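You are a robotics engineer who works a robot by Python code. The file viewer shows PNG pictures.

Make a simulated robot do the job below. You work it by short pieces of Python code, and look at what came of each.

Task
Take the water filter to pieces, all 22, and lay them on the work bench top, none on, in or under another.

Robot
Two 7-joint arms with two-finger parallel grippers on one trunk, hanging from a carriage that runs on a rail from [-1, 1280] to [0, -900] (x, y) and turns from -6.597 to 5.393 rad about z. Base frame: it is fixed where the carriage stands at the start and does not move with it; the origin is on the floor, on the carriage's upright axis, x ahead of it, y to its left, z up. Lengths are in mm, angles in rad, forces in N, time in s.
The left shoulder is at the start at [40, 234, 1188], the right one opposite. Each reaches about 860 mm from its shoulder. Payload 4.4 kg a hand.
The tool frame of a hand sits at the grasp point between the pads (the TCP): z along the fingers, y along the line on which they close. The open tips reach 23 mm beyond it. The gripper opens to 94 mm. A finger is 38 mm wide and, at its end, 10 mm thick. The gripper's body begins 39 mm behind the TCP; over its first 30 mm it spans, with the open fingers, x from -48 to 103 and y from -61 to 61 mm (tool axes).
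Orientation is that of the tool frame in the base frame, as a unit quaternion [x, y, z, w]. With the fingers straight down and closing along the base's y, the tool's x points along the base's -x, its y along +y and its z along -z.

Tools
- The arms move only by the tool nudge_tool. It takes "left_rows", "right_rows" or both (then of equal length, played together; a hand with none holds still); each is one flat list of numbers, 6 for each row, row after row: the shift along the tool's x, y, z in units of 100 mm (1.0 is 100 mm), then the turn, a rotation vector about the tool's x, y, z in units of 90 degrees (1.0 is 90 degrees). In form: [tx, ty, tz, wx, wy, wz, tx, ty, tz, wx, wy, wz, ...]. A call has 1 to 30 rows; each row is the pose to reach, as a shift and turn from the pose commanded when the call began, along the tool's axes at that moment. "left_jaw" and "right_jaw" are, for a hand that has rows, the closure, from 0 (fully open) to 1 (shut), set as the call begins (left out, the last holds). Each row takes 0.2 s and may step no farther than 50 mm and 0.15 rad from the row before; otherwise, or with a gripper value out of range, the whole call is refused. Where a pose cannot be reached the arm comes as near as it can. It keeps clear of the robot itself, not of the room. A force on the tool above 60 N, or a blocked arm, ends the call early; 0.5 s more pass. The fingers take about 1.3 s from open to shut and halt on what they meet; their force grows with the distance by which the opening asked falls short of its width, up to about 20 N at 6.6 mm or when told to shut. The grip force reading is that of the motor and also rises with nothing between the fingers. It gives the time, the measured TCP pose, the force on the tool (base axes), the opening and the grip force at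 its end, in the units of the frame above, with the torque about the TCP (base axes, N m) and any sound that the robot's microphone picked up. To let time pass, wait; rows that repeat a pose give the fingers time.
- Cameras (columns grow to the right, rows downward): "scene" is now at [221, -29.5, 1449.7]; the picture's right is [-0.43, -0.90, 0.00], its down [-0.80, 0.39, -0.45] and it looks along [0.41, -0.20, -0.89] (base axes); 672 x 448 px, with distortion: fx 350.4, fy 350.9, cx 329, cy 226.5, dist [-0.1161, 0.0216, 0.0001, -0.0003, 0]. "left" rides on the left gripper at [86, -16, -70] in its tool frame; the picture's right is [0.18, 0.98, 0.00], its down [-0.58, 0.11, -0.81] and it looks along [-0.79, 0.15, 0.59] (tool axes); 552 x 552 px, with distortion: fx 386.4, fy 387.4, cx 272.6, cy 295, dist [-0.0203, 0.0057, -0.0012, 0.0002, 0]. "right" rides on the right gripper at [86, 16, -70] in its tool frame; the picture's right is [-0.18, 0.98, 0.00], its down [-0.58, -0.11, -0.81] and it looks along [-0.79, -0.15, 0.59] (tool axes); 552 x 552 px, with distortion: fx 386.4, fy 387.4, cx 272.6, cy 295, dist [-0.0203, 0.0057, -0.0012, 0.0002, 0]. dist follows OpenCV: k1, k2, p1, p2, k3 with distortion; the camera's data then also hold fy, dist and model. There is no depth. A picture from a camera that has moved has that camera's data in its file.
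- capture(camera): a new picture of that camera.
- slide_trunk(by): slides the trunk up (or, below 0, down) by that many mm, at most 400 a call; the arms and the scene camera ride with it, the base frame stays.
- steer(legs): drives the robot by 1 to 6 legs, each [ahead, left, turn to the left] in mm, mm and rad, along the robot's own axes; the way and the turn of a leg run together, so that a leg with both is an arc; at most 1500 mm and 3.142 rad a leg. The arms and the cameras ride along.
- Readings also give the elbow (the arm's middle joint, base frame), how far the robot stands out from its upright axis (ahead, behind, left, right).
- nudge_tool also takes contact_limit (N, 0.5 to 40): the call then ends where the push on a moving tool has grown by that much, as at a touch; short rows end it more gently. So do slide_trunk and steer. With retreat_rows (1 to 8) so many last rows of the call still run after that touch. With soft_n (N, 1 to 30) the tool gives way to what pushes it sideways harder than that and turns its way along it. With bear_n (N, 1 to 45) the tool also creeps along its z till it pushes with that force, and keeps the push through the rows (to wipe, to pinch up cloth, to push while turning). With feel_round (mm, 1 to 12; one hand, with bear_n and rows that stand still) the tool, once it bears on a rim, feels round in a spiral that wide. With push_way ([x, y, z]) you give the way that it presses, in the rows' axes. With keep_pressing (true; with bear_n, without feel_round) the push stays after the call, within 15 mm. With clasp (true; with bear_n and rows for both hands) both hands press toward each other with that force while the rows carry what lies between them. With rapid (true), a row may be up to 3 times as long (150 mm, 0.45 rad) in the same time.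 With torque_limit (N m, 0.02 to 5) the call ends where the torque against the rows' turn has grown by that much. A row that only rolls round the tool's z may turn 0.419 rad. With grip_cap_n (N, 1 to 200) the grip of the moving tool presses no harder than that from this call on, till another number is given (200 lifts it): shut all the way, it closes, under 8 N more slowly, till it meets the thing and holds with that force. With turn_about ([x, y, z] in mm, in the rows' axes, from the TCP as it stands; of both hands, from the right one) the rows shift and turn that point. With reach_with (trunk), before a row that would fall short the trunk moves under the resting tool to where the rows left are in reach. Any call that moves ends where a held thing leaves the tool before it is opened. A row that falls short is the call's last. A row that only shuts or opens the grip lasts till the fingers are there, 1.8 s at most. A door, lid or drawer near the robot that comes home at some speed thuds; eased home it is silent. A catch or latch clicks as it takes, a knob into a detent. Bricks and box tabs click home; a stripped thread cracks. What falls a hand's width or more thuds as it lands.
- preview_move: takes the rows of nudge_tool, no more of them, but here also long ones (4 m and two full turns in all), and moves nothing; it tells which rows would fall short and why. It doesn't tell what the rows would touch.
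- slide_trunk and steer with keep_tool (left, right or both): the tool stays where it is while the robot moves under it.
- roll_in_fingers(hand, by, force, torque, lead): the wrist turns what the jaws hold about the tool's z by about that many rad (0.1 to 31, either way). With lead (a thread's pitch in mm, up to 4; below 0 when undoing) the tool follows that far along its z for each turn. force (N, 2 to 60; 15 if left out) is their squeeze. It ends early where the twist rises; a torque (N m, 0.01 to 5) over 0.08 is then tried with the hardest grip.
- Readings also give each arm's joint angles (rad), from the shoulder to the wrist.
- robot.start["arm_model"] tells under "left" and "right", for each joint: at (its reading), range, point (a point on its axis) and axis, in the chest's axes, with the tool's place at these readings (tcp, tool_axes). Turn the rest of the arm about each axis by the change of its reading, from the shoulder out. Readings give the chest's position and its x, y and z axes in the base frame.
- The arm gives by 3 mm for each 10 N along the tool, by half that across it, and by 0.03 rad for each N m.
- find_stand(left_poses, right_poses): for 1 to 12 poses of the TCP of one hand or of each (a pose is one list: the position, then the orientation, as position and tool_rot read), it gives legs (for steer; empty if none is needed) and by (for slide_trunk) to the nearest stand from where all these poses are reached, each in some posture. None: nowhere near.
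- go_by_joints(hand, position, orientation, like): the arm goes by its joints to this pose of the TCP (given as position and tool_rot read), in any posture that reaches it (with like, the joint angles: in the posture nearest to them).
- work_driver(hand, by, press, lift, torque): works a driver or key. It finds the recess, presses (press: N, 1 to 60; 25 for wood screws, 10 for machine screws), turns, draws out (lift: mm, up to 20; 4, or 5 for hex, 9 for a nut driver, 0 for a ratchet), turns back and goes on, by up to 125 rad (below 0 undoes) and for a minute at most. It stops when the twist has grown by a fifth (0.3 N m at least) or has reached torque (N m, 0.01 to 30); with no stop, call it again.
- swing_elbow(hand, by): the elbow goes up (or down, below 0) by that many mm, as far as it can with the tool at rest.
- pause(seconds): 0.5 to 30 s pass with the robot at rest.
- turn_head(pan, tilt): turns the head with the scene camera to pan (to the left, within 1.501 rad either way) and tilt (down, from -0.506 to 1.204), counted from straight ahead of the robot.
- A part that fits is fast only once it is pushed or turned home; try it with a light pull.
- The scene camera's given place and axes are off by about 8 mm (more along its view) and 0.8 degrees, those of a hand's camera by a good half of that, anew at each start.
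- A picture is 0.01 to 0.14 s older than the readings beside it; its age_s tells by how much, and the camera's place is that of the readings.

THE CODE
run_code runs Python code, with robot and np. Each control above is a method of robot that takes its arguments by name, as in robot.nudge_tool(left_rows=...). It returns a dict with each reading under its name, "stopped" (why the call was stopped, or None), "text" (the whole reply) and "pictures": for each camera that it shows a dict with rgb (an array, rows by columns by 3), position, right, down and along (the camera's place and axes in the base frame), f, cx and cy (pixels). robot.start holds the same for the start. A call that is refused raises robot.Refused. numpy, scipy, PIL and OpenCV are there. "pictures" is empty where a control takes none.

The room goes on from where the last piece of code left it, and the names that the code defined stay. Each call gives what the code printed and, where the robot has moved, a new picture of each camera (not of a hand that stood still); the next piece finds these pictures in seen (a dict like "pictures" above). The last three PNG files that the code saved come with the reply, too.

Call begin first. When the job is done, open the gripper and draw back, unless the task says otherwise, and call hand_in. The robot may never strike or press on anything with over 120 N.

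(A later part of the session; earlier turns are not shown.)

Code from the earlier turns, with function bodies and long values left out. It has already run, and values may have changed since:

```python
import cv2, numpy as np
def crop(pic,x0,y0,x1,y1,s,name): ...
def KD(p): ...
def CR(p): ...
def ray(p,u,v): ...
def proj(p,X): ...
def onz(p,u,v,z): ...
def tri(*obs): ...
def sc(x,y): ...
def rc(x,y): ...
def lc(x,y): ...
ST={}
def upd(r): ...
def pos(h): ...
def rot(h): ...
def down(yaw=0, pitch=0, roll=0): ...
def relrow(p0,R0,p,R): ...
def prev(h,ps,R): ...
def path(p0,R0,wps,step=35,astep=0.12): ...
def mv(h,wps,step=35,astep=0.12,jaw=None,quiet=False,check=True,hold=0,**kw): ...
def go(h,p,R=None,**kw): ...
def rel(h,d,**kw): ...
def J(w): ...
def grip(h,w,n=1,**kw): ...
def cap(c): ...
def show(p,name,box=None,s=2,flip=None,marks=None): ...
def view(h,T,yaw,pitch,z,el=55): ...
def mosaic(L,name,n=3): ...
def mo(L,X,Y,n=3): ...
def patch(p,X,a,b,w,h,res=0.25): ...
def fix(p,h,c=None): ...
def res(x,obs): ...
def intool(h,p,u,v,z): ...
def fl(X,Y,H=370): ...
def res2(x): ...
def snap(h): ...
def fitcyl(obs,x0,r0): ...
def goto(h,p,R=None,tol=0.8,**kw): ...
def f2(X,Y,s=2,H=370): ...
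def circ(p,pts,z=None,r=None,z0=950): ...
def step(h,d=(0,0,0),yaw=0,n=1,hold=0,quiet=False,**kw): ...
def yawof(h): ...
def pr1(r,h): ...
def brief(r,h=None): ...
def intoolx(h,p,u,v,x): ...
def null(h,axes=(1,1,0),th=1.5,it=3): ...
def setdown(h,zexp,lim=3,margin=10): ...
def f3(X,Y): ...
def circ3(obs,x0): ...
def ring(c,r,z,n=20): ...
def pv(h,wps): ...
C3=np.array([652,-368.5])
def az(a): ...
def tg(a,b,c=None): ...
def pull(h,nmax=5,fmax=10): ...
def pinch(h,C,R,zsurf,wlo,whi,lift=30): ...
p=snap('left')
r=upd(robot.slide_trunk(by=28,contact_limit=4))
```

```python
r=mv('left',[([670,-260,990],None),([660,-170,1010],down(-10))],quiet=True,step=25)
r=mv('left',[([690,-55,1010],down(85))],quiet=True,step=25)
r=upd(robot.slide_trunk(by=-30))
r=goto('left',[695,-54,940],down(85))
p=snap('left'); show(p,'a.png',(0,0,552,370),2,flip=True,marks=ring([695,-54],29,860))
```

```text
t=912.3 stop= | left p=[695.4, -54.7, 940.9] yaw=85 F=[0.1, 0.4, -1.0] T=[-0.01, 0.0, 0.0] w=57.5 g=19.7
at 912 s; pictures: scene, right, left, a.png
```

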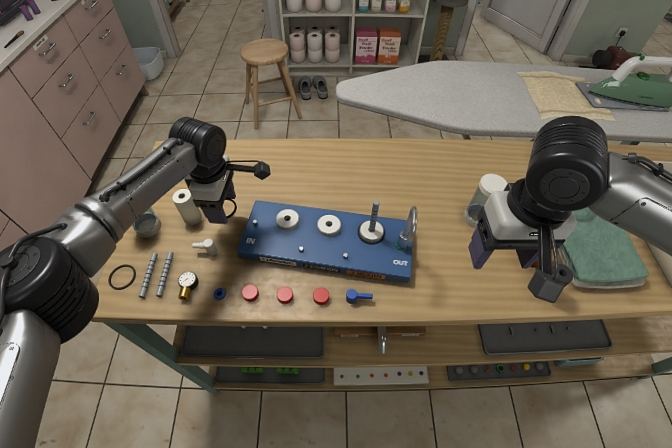

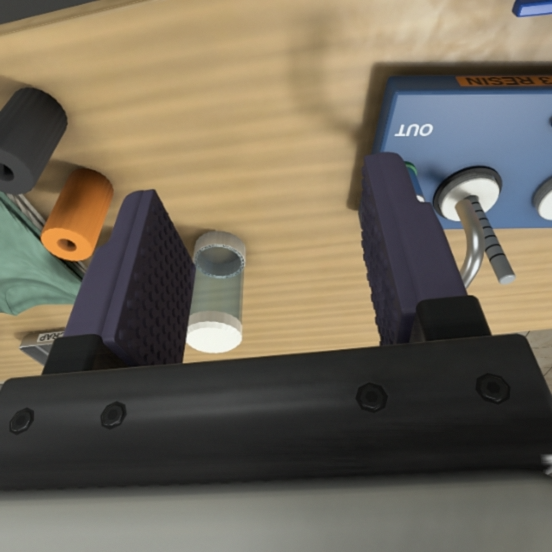

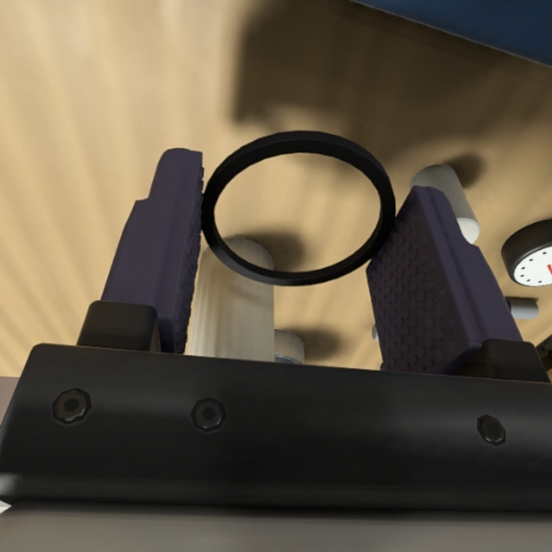

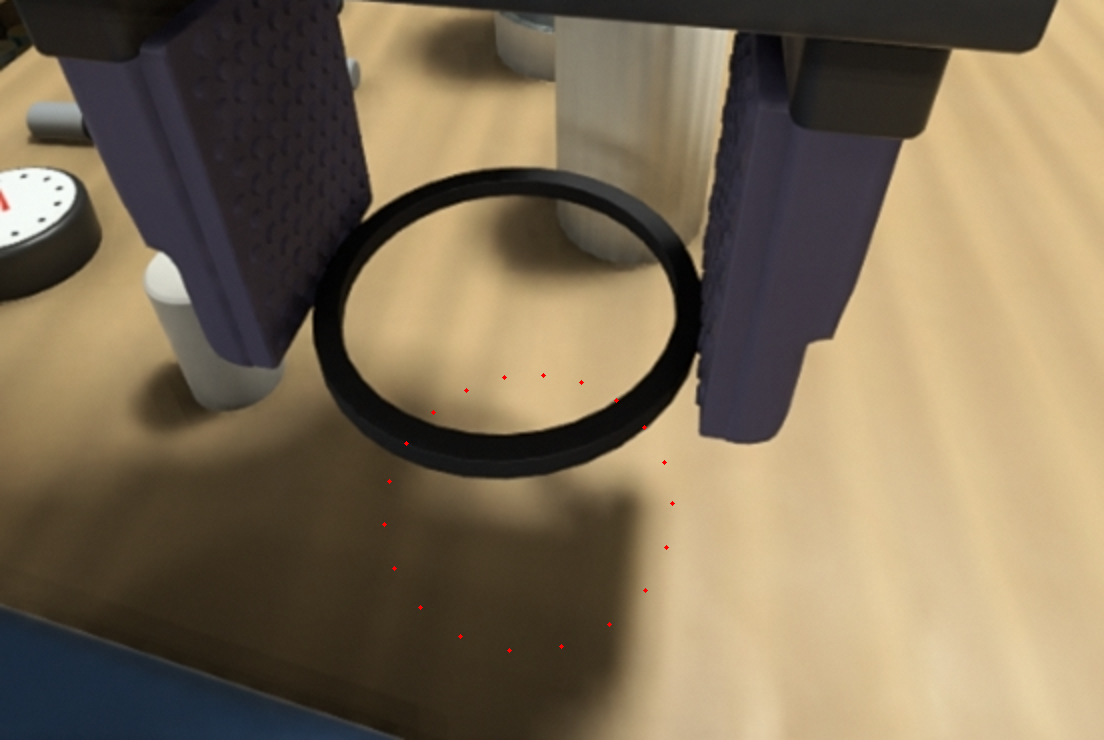

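```python
r=goto('left',[695,-55,897],down(85),step=15)
setdown('left',884,lim=2)
grip('left',70,n=3)
r=go('left',pos('left')+[0,0,70],None,step=15)
p=snap('left'); show(p,'a.png',(0,0,552,370),1.5,flip=True)
r=mv('left',[([660,-100,1030],down(50)),([560,-150,1060],down(0))],quiet=True)
SP=np.array([621,-429.])
r=mv('right',[([560,-520,1100],down(80,0)),([600,-510,1060],down(80,10))],quiet=True,jaw=J(60))
s1=snap('right'); show(s1,'b.png',(100,0,450,350),3,flip=True)
r=mv('right',[([520,-480,1060],down(30,15))],quiet=True)
s2=snap('right'); show(s2,'c.png',(100,0,450,350),3,flip=True)
```

```text
t=914.5 stop= | left p=[693.2, -53.8, 896.7] yaw=85 F=[-0.5, 0.4, 0.3] T=[-0.02, 0.02, 0.02] w=57.5 g=20.0
t=917.2 stop=stopped in row 8 (left hand): the force on the tool changed by as much as was asked; the commanded pose now li | left p=[694.7, -53.6, 884.9] yaw=85 F=[-0.4, 0.1, 0.4] T=[0.01, -0.01, -0.01] w=57.5 g=20.4
t=918.3 stop= | left p=[694.7, -53.6, 884.9] yaw=85 F=[1.0, -0.6, 0.9] T=[-0.01, -0.04, 0.03] w=70.5 g=0.1
t=919.8 stop= | left p=[694.1, -52.8, 953.1] yaw=85 F=[0.1, -0.1, 0.1] T=[0.0, -0.04, 0.01] w=70.5 g=0.0
at 928 s; pictures: scene, right, left, a.png, b.png, c.png
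```

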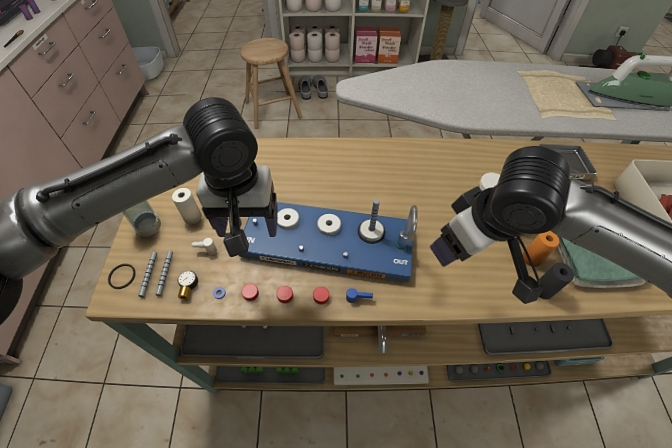

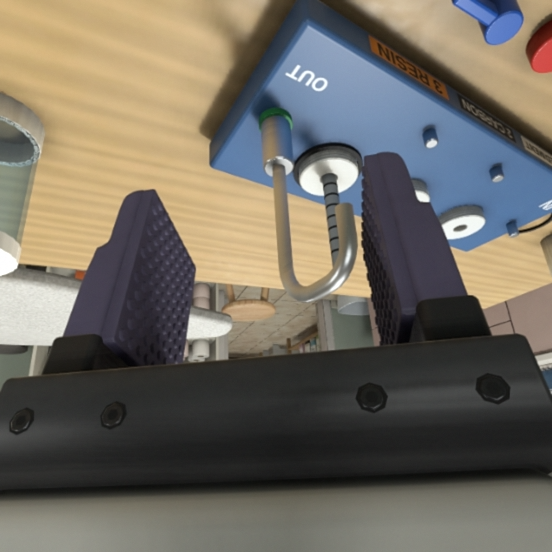

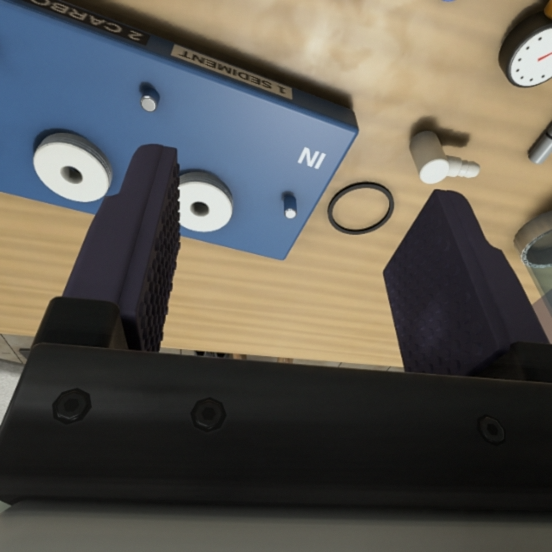

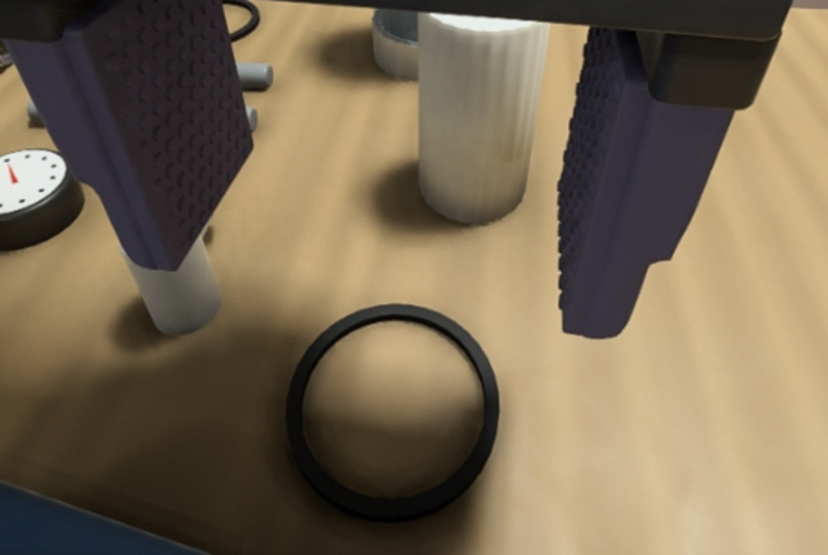

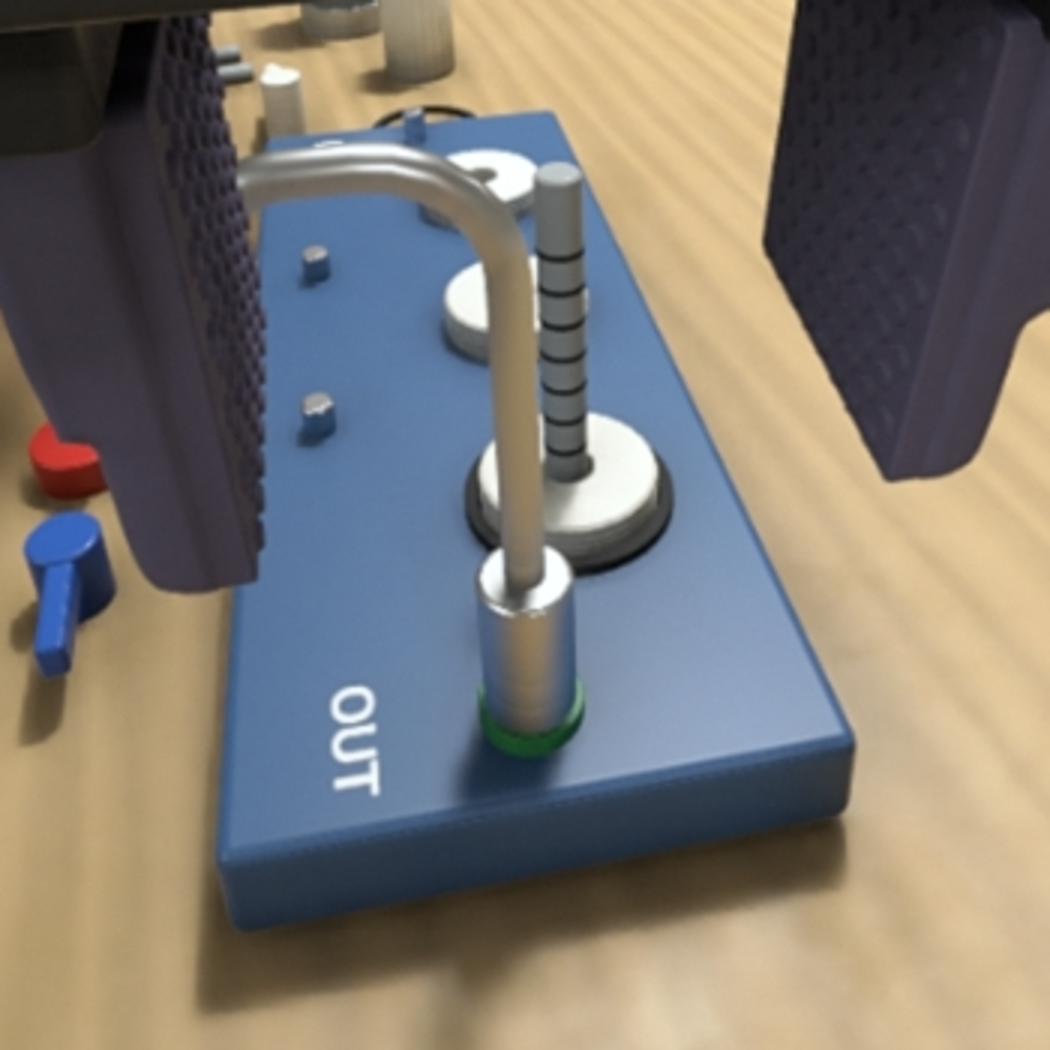

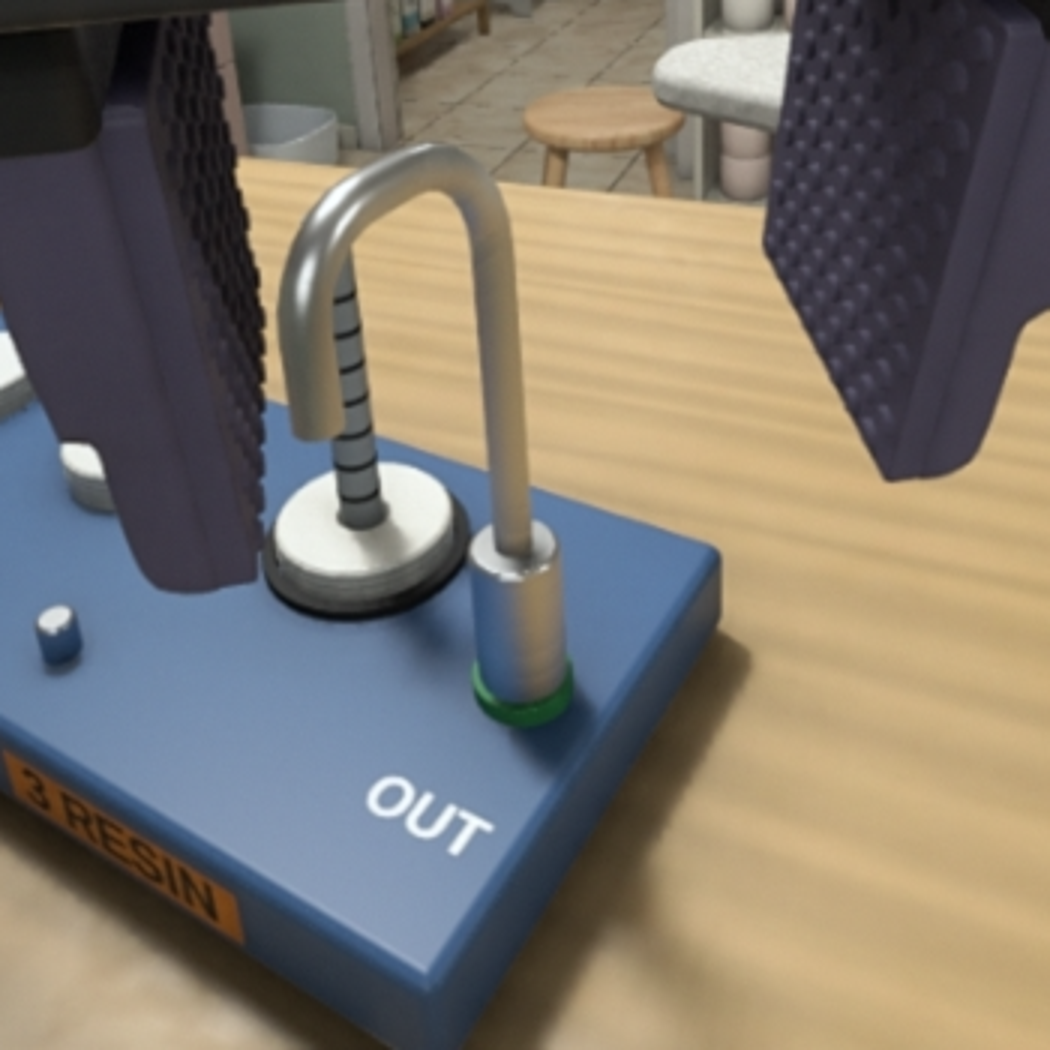

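```python
St,e=tri((s1,*f3(525,578)),(s2,*f3(515,548))); print(St,e, tri((s1,*f3(558,176)),(s2,*f3(338,205))))
SP=St[:2]
r=mv('right',[([520,-520,1100],down(0,0)),([560,-560,1100],down(-100,0))],quiet=True,jaw=J(36))
r=mv('right',[([605,-520,1060],down(-100,-70))],quiet=True)
r=goto('right',[*(SP-60*az(80)),985],down(-100,-70))
print(ST['right_elbow'],ST['right_joint angles'],ST['chest position'])
p=snap('right'); show(p,'a.png',(0,0,552,370),2,marks=ring(SP,10,930,12)+[[*SP,z] for z in (950,970,990)])
```

```text
[ 620.4 -428.   929.2] [1.3 1.3] (array([ 651. , -374.1,  995.5]), array([0.2, 0.2]))
t=937.2 stop= | right p=[609.4, -487.3, 985.6] yaw=-100 F=[-0.1, 0.1, -0.2] T=[-0.03, 0.01, -0.01] w=35.9 g=0.1
[282.2, -755.7, 1043.6] [0.894, 0.763, -0.913, 1.393, 2.19, -1.0, 1.878] [0.5, -283.0, 1205.5]
at 937 s; pictures: scene, right, a.png
```

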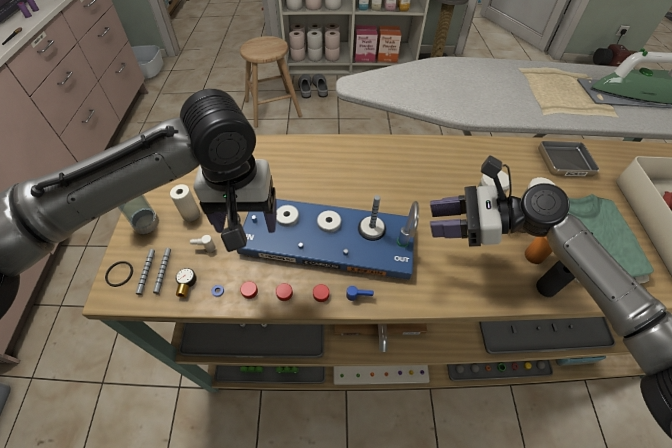

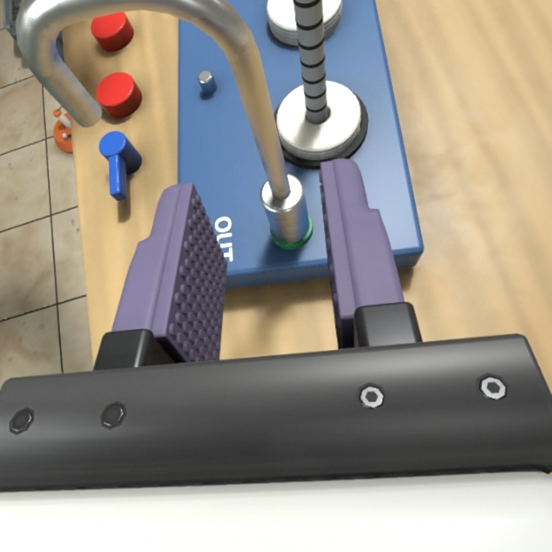

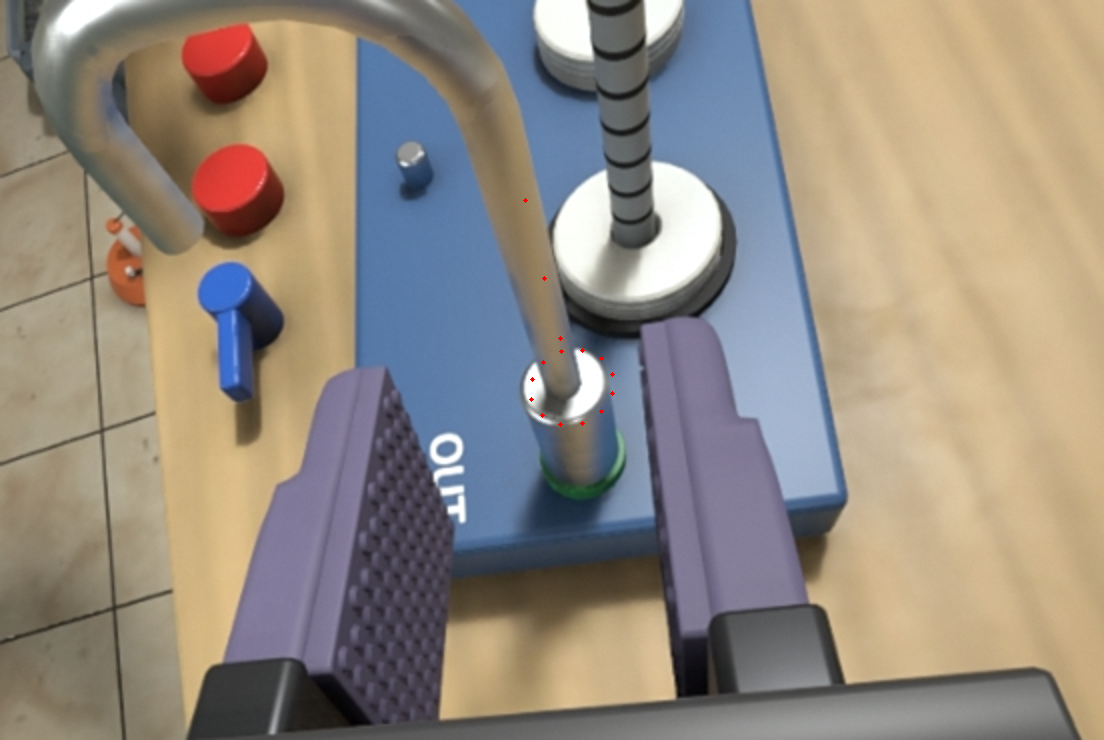

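```python
SP=np.array([618.8,-427.8])
r=mv('left',[([540,-280,1030],down(-50,35)),([590,-360,960],down(-50,35))],jaw=1,quiet=True,step=25)
r=goto('left',[592,-362,932],down(-50,35))
r=go('left',[592,-362,912],None,contact_limit=4,step=2)
assert r['stopped'] and pos('left')[2]<923
r=step('left',(0,0,-3),n=3,hold=3)
r=goto('right',[*(SP-19*az(80)),965],down(-100,-70),contact_limit=3)
assert not r['stopped']
grip('right',0,n=2)
brief(null('right'))
p=snap('right'); show(p,'a.png',(0,0,552,370),2)
```

```text
t=942.6 stop= | left p=[591.0, -362.3, 932.8] yaw=-50 F=[0.4, 0.3, 0.4] T=[-0.01, 0.03, 0.0] w=0.0 g=15.6
t=945.0 stop=stopped in row 10 (left hand): the force on the tool changed by as much as was asked; the commanded pose now l | left p=[593.5, -362.8, 918.1] yaw=-50 F=[-0.3, 0.3, 0.0] T=[-0.02, 0.02, 0.0] w=0.0 g=15.8
t=946.3 stop= | left p=[593.5, -362.9, 918.1] yaw=-50 F=[-1.8, 1.8, 7.0] T=[0.05, 0.06, -0.03] w=0.0 g=15.6
t=950.0 stop= | right p=[615.3, -445.2, 963.9] yaw=-100 F=[0.4, 0.5, -0.3] T=[0.03, 0.0, 0.0] w=35.9 g=0.0
t=951.1 stop= | right p=[615.8, -445.3, 963.8] yaw=-99 F=[2.5, -0.4, 0.3] T=[-0.02, -0.16, -0.01] w=7.9 g=20.1
t=953.5 stop= | left p=[593.5, -362.9, 918.1] yaw=-50 F=[-1.4, 0.3, 5.9] T=[0.02, 0.04, 0.01] w=0.0 g=15.8 | right p=[617.3, -446.9, 965.9] yaw=-99 F=[-2.3, 1.0, 0.2] T=[-0.05, -0.21, -0.03] w=7.9 g=20.3
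at 954 s; pictures: scene, right, left, a.png
```

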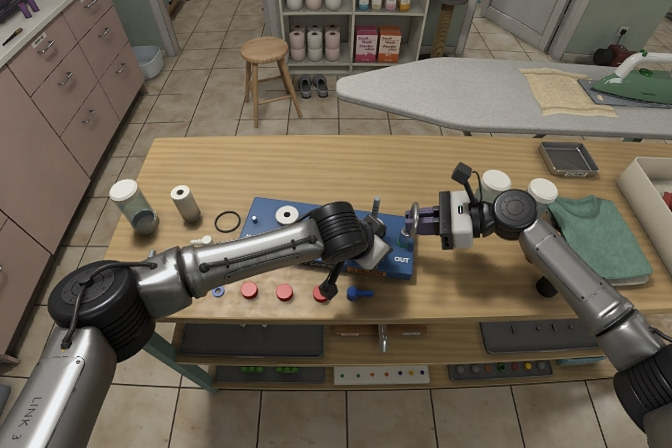

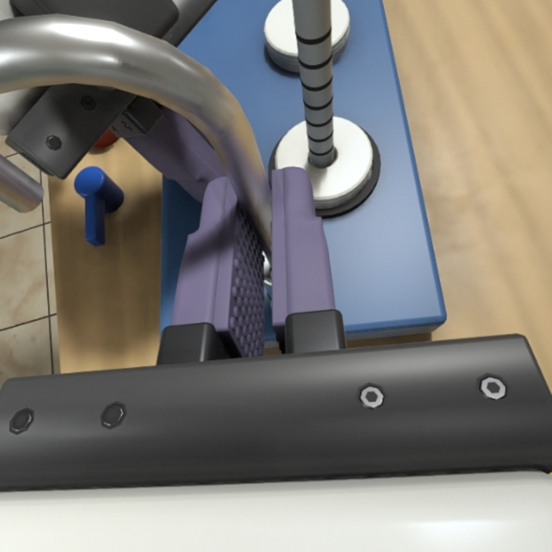

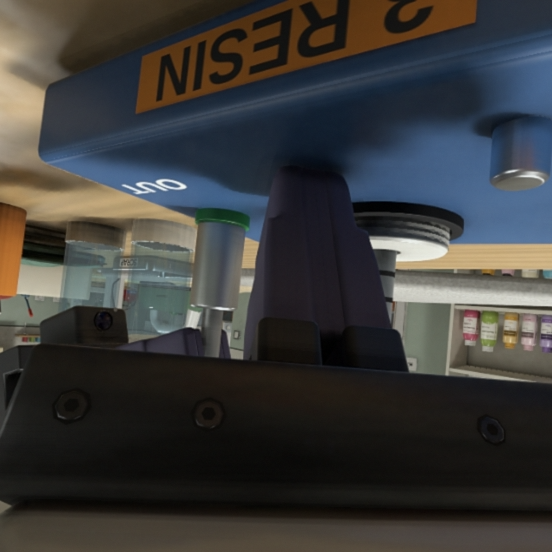

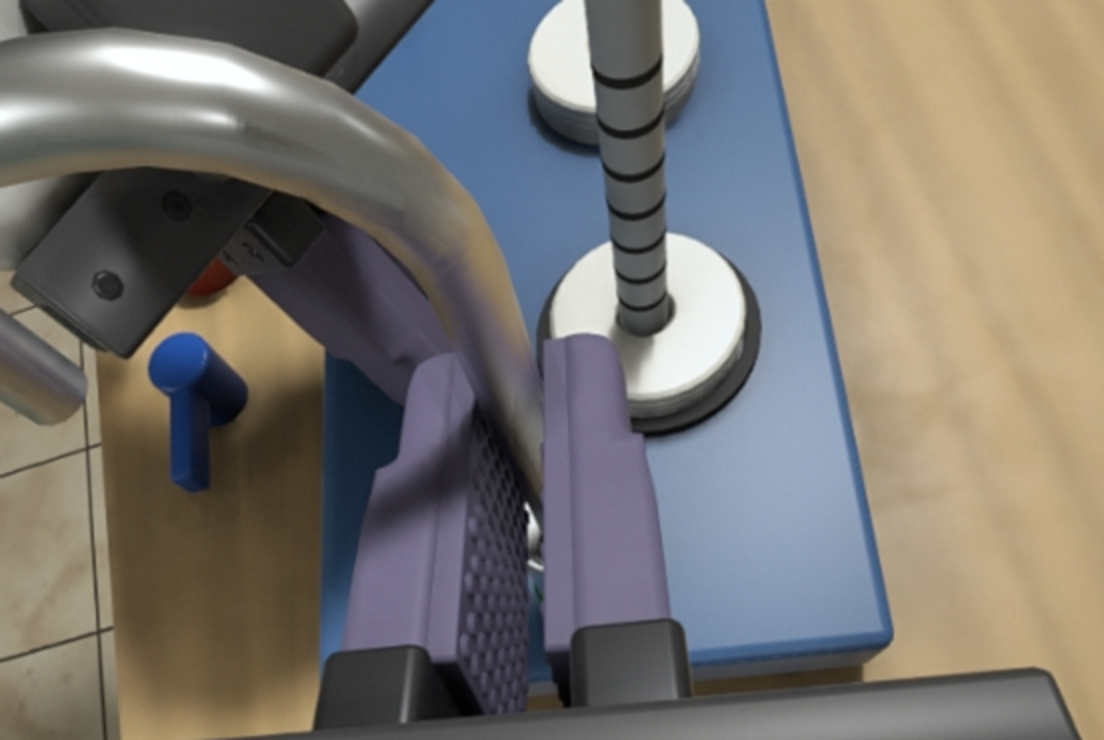

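```python
R0=rot('right'); rv=R0.inv().apply([0,-0.008,0])/(np.pi/2)
r=upd(robot.nudge_tool(right_rows=[0,0,0,*map(float,rv)]*4)); brief(r,'right')
axis_t=rot('right').inv().apply([0,0,1.])
pull('right',nmax=7,fmax=16)
brief(upd(robot.pause(seconds=0.5)))
```

```text
t=954.8 stop= | right p=[617.3, -446.9, 965.9] yaw=-99 F=[-0.8, -1.0, 0.2] T=[-0.02, -0.07, 0.01] w=7.9 g=20.3
right yaw -98.8 p [617.3, -446.9, 966.0] F [-0.6, -0.9, -4.4] Tz -0.01 w 7.9  
right yaw -98.8 p [617.3, -446.9, 966.0] F [-3.1, -0.6, -8.5] Tz 0.01 w 7.9  
right yaw -98.5 p [617.1, -445.6, 969.1] F [-0.8, -0.7, -0.4] Tz -0.04 w 7.9  ['heard: pop']
t=958.0 stop= | left p=[593.5, -362.9, 918.1] yaw=-50 F=[-1.5, 0.8, 6.7] T=[0.04, 0.05, 0.02] w=0.0 g=15.9 | right p=[616.9, -445.6, 968.6] yaw=-99 F=[0.6, -0.2, -1.1] T=[-0.01, 0.03, 0.03] w=7.9 g=20.0
at 958 s; pictures: scene, right
```

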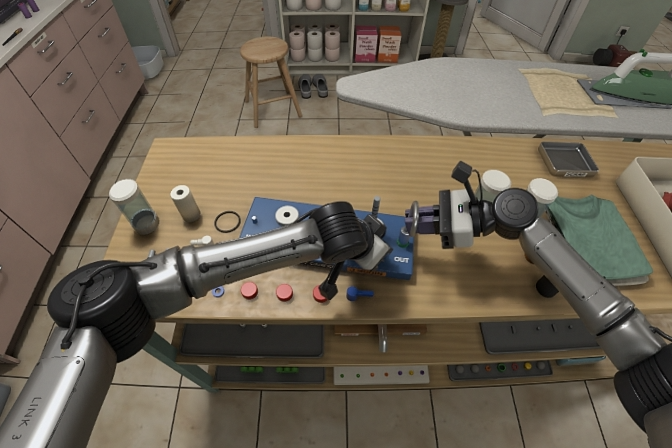

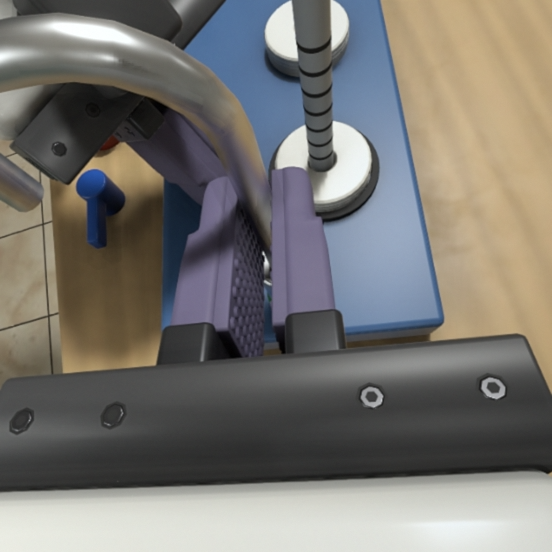

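```python
r=step('right',(0,0,30),n=10,contact_limit=4)
assert not r['stopped']
p=snap('left'); show(p,'a.png',(0,0,552,370),1.5,flip=True)
r=mv('left',[([588,-356,950],None),([540,-280,1030],None),([520,-100,1080],down(-10,10))],quiet=True,step=20)
r=mv('right',[([605,-490,1060],None),([590,-520,1110],down(-100,-50)),([570,-520,1110],down(-70,20))],quiet=True,step=25,astep=0.1)
r=mv('right',[([575,-505,1060],down(0,20))],quiet=True,step=25,astep=0.1)
r=goto('right',[578,-502,925],down(0,20),step=20)
print(rot('right').apply(axis_t)*100,ST['right_elbow'],ST['right_joint angles'],ST['chest position'])
p=snap('scene'); show(p,'b.png',(350,130,650,350),3)
```

```text
t=960.4 stop= | right p=[617.1, -445.4, 998.7] yaw=-99 F=[-0.1, 0.2, -0.1] T=[-0.04, -0.03, 0.01] w=7.9 g=20.1
t=975.6 stop= | right p=[577.2, -503.7, 927.0] yaw=-0 F=[-0.4, 0.2, -0.2] T=[0.04, -0.02, -0.01] w=7.9 g=19.6
[-100.     0.6    0.5] [332.1, -754.6, 1160.4] [1.424, 0.766, -1.735, 1.742, 1.107, -1.157, 1.11] [-0.9, -284.7, 1208.8]
at 976 s; pictures: scene, right, left, a.png, b.png
```

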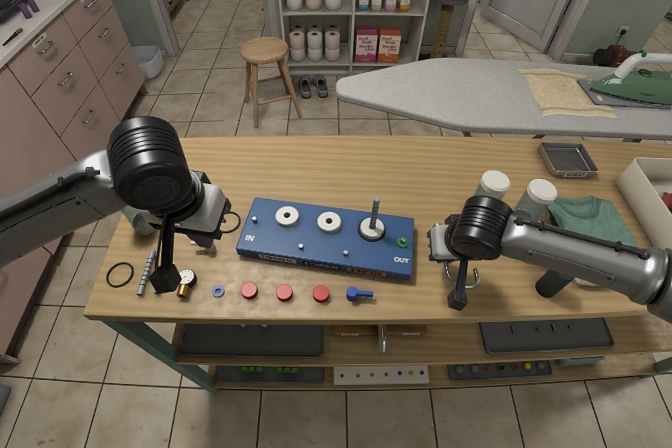

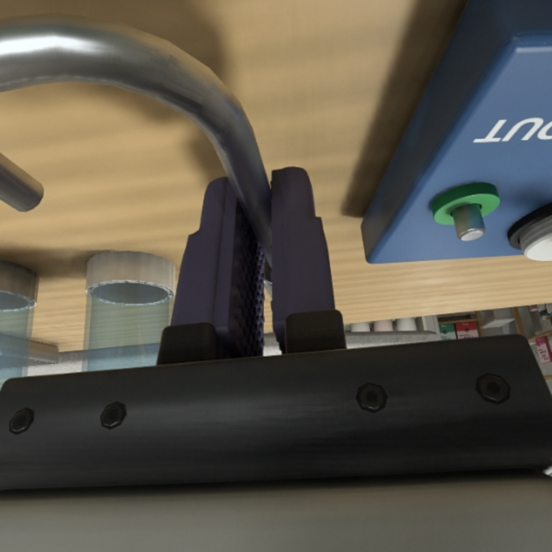

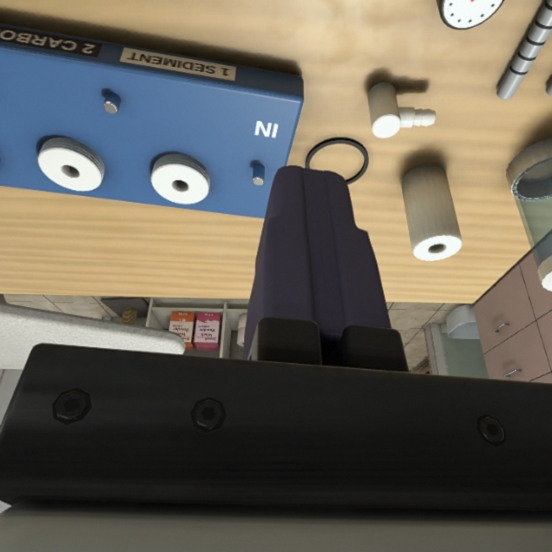

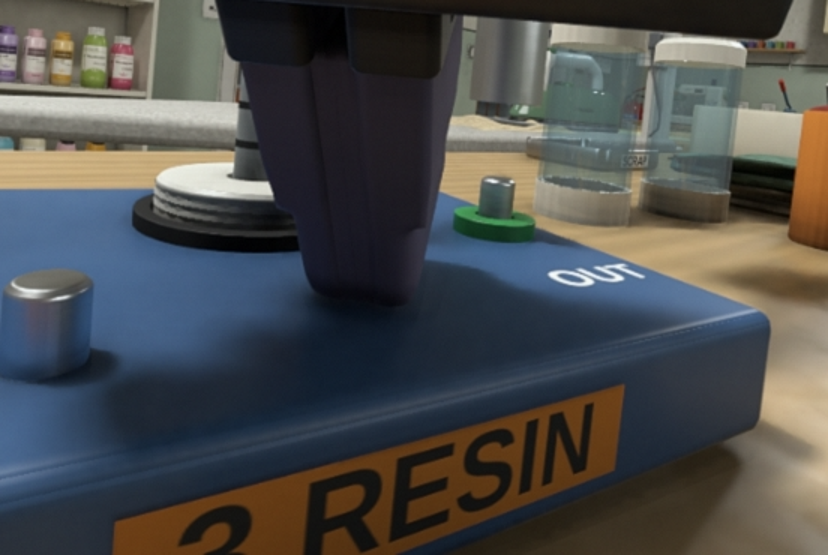

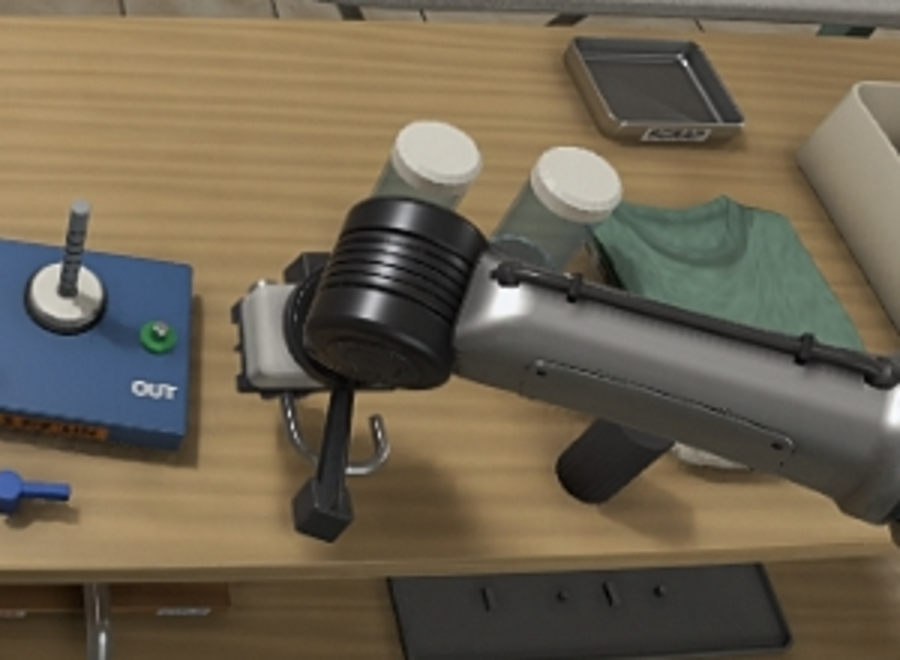

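```python
r=goto('right',[580,-502,902],down(0,20),step=15)
setdown('right',889,lim=2)
grip('right',13,n=4)
grip('right',26,n=4)
r=go('right',pos('right')+[0,0,25],None,step=5)
r=go('right',pos('right')+[0,0,80],None)
a=snap('right'); show(a,'a.png',(0,0,552,370),1.5,flip=True)
r=mv('right',[([560,-500,1090],down(-20,0)),([570,-480,1100],down(-110,0))],quiet=True,jaw=J(36))
r=mv('right',[([605,-460,1050],down(-115,-75))],quiet=True)
r=goto('right',[*(C3-60*az(65)),990],down(-115,-75))
print(ST['right_elbow'],ST['right_joint angles'],ST['chest position'])
p=snap('right'); show(p,'b.png',(100,0,450,350),3,marks=ring(C3,5.5,992,10)+ring(C3,29,893))
```

```text
t=977.7 stop= | right p=[580.4, -503.4, 903.5] yaw=0 F=[0.4, 0.4, -0.9] T=[0.03, -0.02, 0.01] w=7.9 g=20.3
t=980.2 stop=stopped in row 7 (right hand): the force on the tool changed by as much as was asked; the commanded pose now l | right p=[581.9, -504.4, 887.6] yaw=0 F=[0.1, -0.1, 0.2] T=[0.01, -0.02, 0.0] w=7.9 g=19.9
t=981.4 stop= | right p=[581.8, -502.7, 889.1] yaw=0 F=[0.9, -0.7, -0.5] T=[-0.03, -0.01, 0.01] w=12.7 g=0.1
t=982.8 stop= | right p=[581.9, -502.7, 889.1] yaw=-0 F=[0.3, -0.2, 0.2] T=[0.01, 0.0, 0.0] w=25.9 g=0.0
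t=984.1 stop= | right p=[580.2, -503.5, 913.1] yaw=-0 F=[0.3, 0.0, -0.4] T=[-0.04, 0.02, 0.02] w=25.9 g=0.1
t=985.2 stop= | right p=[580.0, -503.8, 994.6] yaw=-0 F=[-0.3, 0.0, 0.4] T=[-0.02, -0.02, 0.01] w=25.9 g=0.0
t=994.1 stop= | right p=[623.8, -422.5, 991.8] yaw=-117 F=[0.5, -0.1, 0.3] T=[0.01, -0.02, -0.01] w=35.8 g=0.1
[286.1, -744.4, 1041.9] [0.916, 0.733, -1.059, 1.529, 2.114, -0.527, 2.077] [-1.7, -283.9, 1211.4]
at 994 s; pictures: scene, right, a.png, b.png
```

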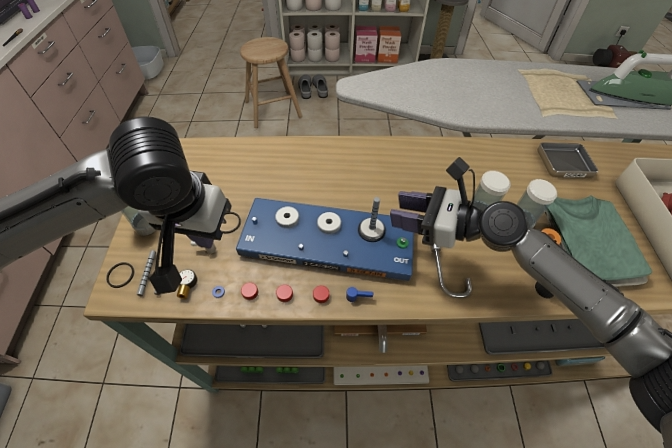

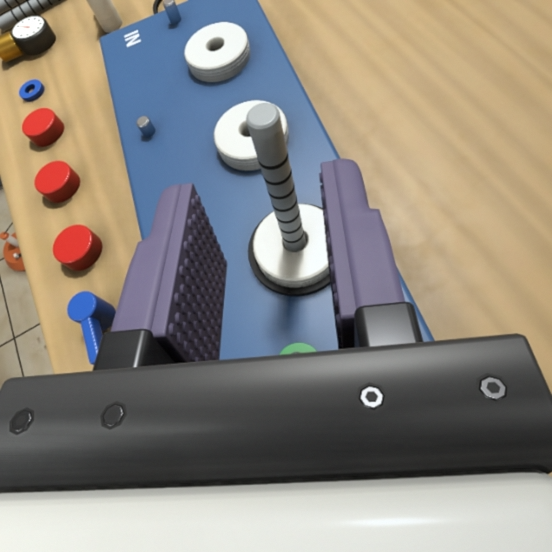

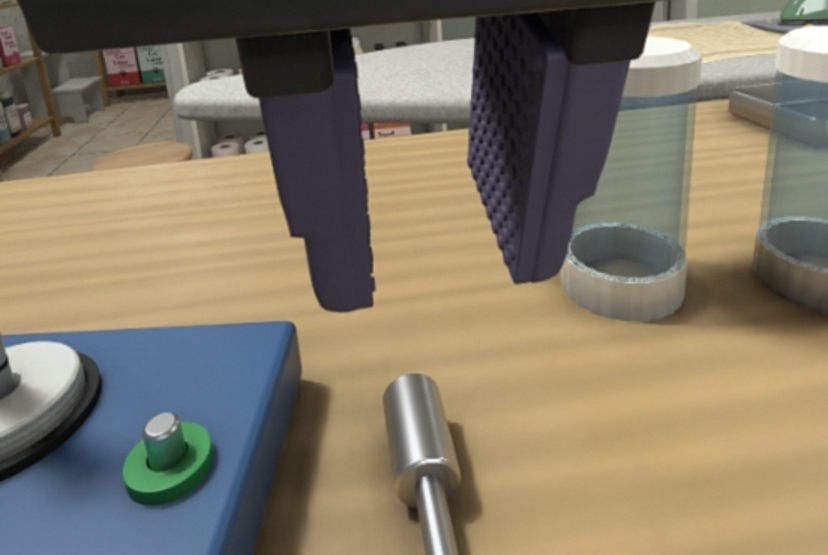

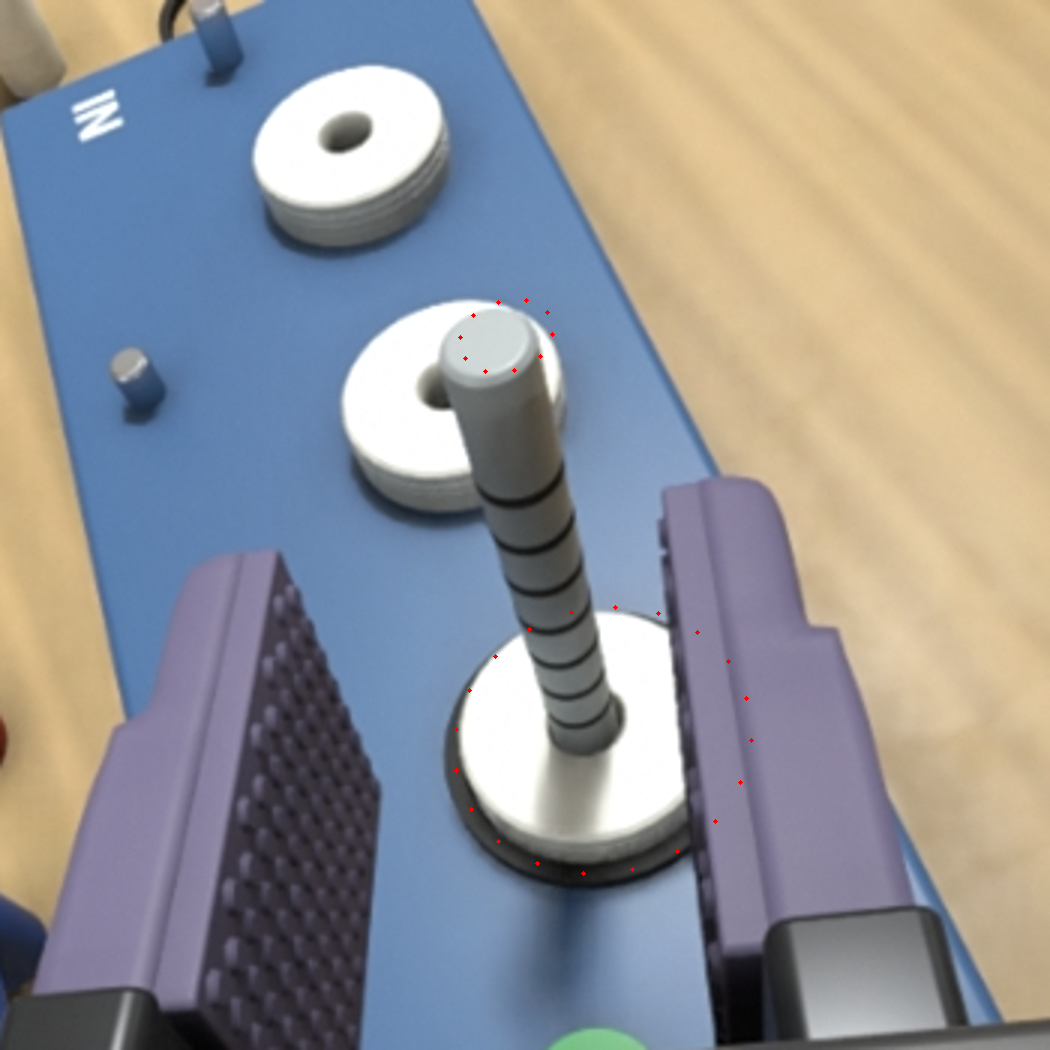

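```python
Ct=onz(p,100+489/3-.5,345/3-.5,992); print(Ct)
r=goto('right',[*(Ct[:2]-20*az(65)),981],down(-115,-75),contact_limit=3)
assert not r['stopped']
grip('right',0,n=2)
assert 9<ST['right_width']<13
axis_t=rot('right').inv().apply([0,0,1.])
r=upd(robot.slide_trunk(by=50,contact_limit=3)); brief(r,'right')
assert not r['stopped']
p=snap('right'); show(p,'a.png',(100,0,450,350),2)
r=mv('right',[([610,-440,1100],down(-110,-70)),([580,-490,1110],down(-105,-50)),([560,-540,1110],down(-70,15))],quiet=True,step=25,astep=0.1)
r=mv('right',[([535,-610,1060],down(0,15))],quiet=True,step=25,astep=0.1)
r=upd(robot.slide_trunk(by=-50))
r=goto('right',[530,-610,935],down(0,15),step=20)
print(rot('right').apply(axis_t)*100,ST['right_elbow'])
p=snap('right'); show(p,'b.png',(0,0,552,370),2,flip=True,marks=[[x,-610,860] for x in range(515,625,10)])
```

```text
[ 649.7 -368.5  992. ]
t=997.6 stop= | right p=[639.8, -388.4, 982.4] yaw=-114 F=[0.6, 0.6, -0.7] T=[0.0, 0.0, 0.01] w=35.8 g=0.1
t=998.7 stop= | right p=[639.2, -387.1, 982.2] yaw=-113 F=[1.6, -1.1, -0.4] T=[-0.09, -0.18, -0.04] w=11.0 g=19.8
t=1002.6 stop= | right p=[639.3, -385.8, 1031.7] yaw=-114 F=[0.4, 0.3, -0.2] T=[0.01, -0.04, 0.03] w=10.7 g=19.7
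t=1013.8 stop= | right p=[530.2, -611.0, 935.0] yaw=-0 F=[-0.1, -1.1, -0.8] T=[0.0, -0.03, 0.03] w=10.7 g=20.5
[-100.     1.5    0.1] [256.0, -825.6, 1176.7]
at 1014 s; pictures: scene, right, a.png, b.png
```

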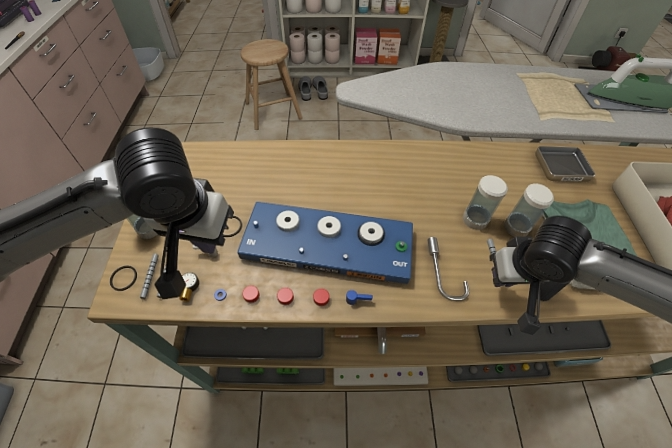

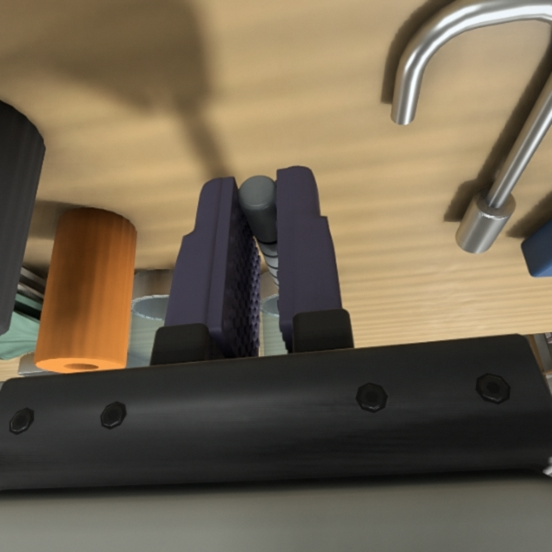

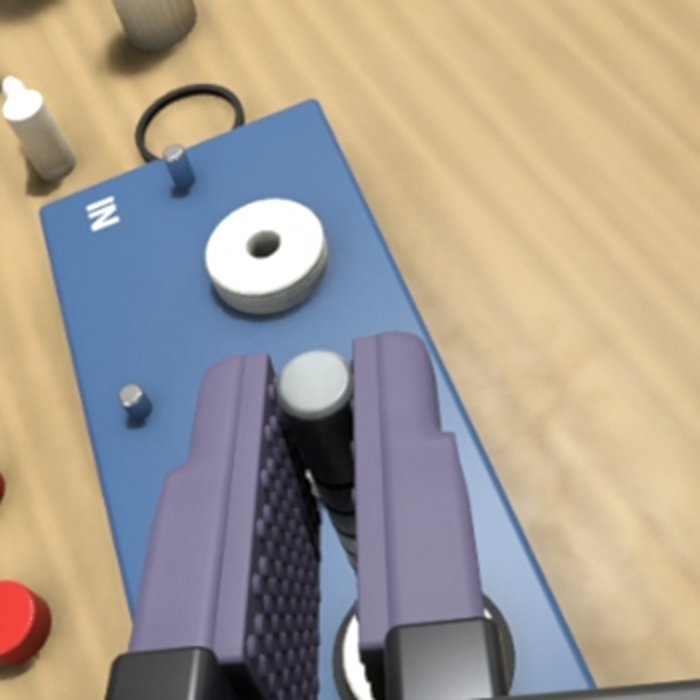

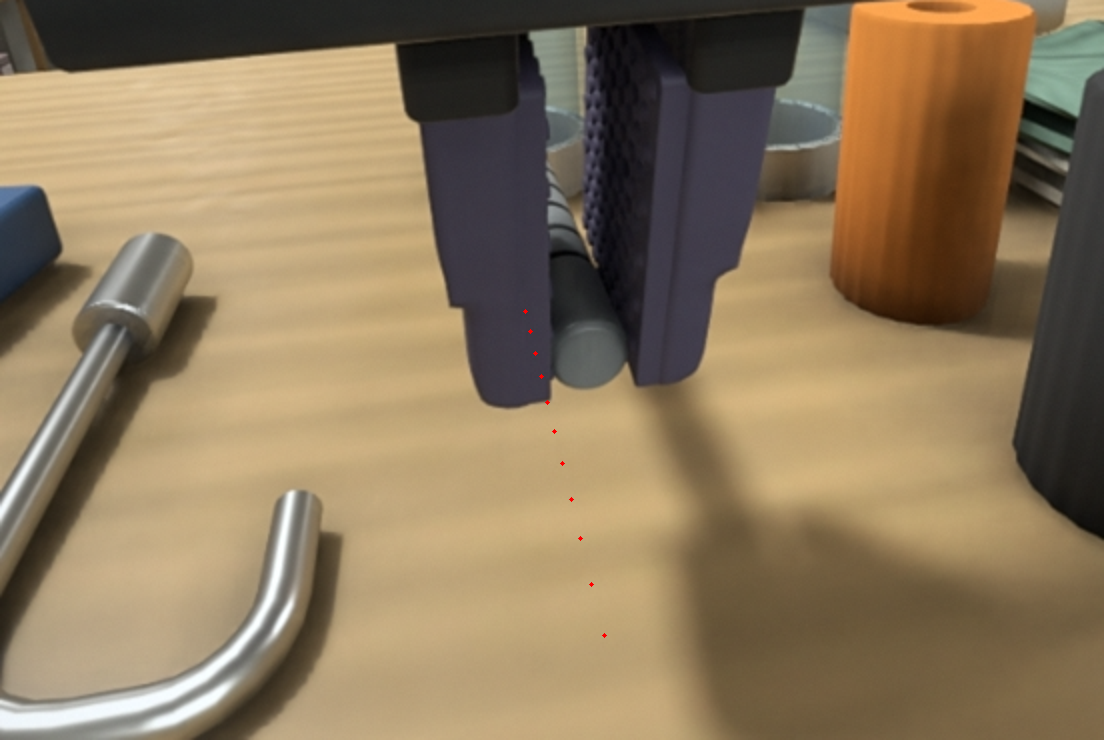

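```python
r=goto('right',[530,-610,900],down(0,15),step=15)
setdown('right',887,lim=2)
grip('right',15,n=4)
grip('right',25,n=4)
r=go('right',pos('right')+[0,0,25],None,step=5)
r=go('right',pos('right')+[-10,0,70],None)
a=snap('right'); show(a,'a.png',(0,0,552,370),1.5,flip=True)
r=mv('right',[([560,-500,1000],down(0)),([619,-428,980],down(0))],quiet=True,jaw=J(42))
r=goto('right',[619,-428,960],down(0))
p=snap('right'); show(p,'b.png',(100,0,450,350),3,flip=True,marks=ring([619,-428],12,895))
```

```text
t=1014.8 stop= | right p=[530.3, -609.9, 900.1] yaw=0 F=[-0.2, 0.8, -1.1] T=[-0.01, -0.01, 0.02] w=10.7 g=19.9
t=1017.2 stop=stopped in row 7 (right hand): the force on the tool changed by as much as was asked; the commanded pose now l | right p=[529.1, -609.6, 888.3] yaw=0 F=[-0.3, -0.3, 0.9] T=[0.0, -0.05, 0.01] w=10.7 g=20.2
t=1018.3 stop= | right p=[529.0, -609.6, 888.3] yaw=0 F=[-0.4, 0.0, 0.5] T=[0.0, -0.01, -0.01] w=14.7 g=0.2
t=1019.7 stop= | right p=[529.0, -609.3, 888.3] yaw=0 F=[0.3, -0.3, 0.2] T=[0.0, -0.04, 0.0] w=24.8 g=0.1
t=1021.1 stop= | right p=[529.9, -608.3, 913.2] yaw=0 F=[0.1, -0.7, -0.3] T=[-0.02, 0.01, -0.01] w=24.8 g=0.1
t=1022.0 stop= | right p=[521.2, -610.1, 983.2] yaw=0 F=[0.0, 0.2, -0.4] T=[-0.01, -0.02, -0.01] w=24.8 g=0.1
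t=1025.9 stop= | right p=[617.9, -430.4, 959.4] yaw=0 F=[-0.1, -0.4, -0.5] T=[0.0, 0.0, -0.01] w=41.8 g=0.0
at 1026 s; pictures: scene, right, a.png, b.png
```

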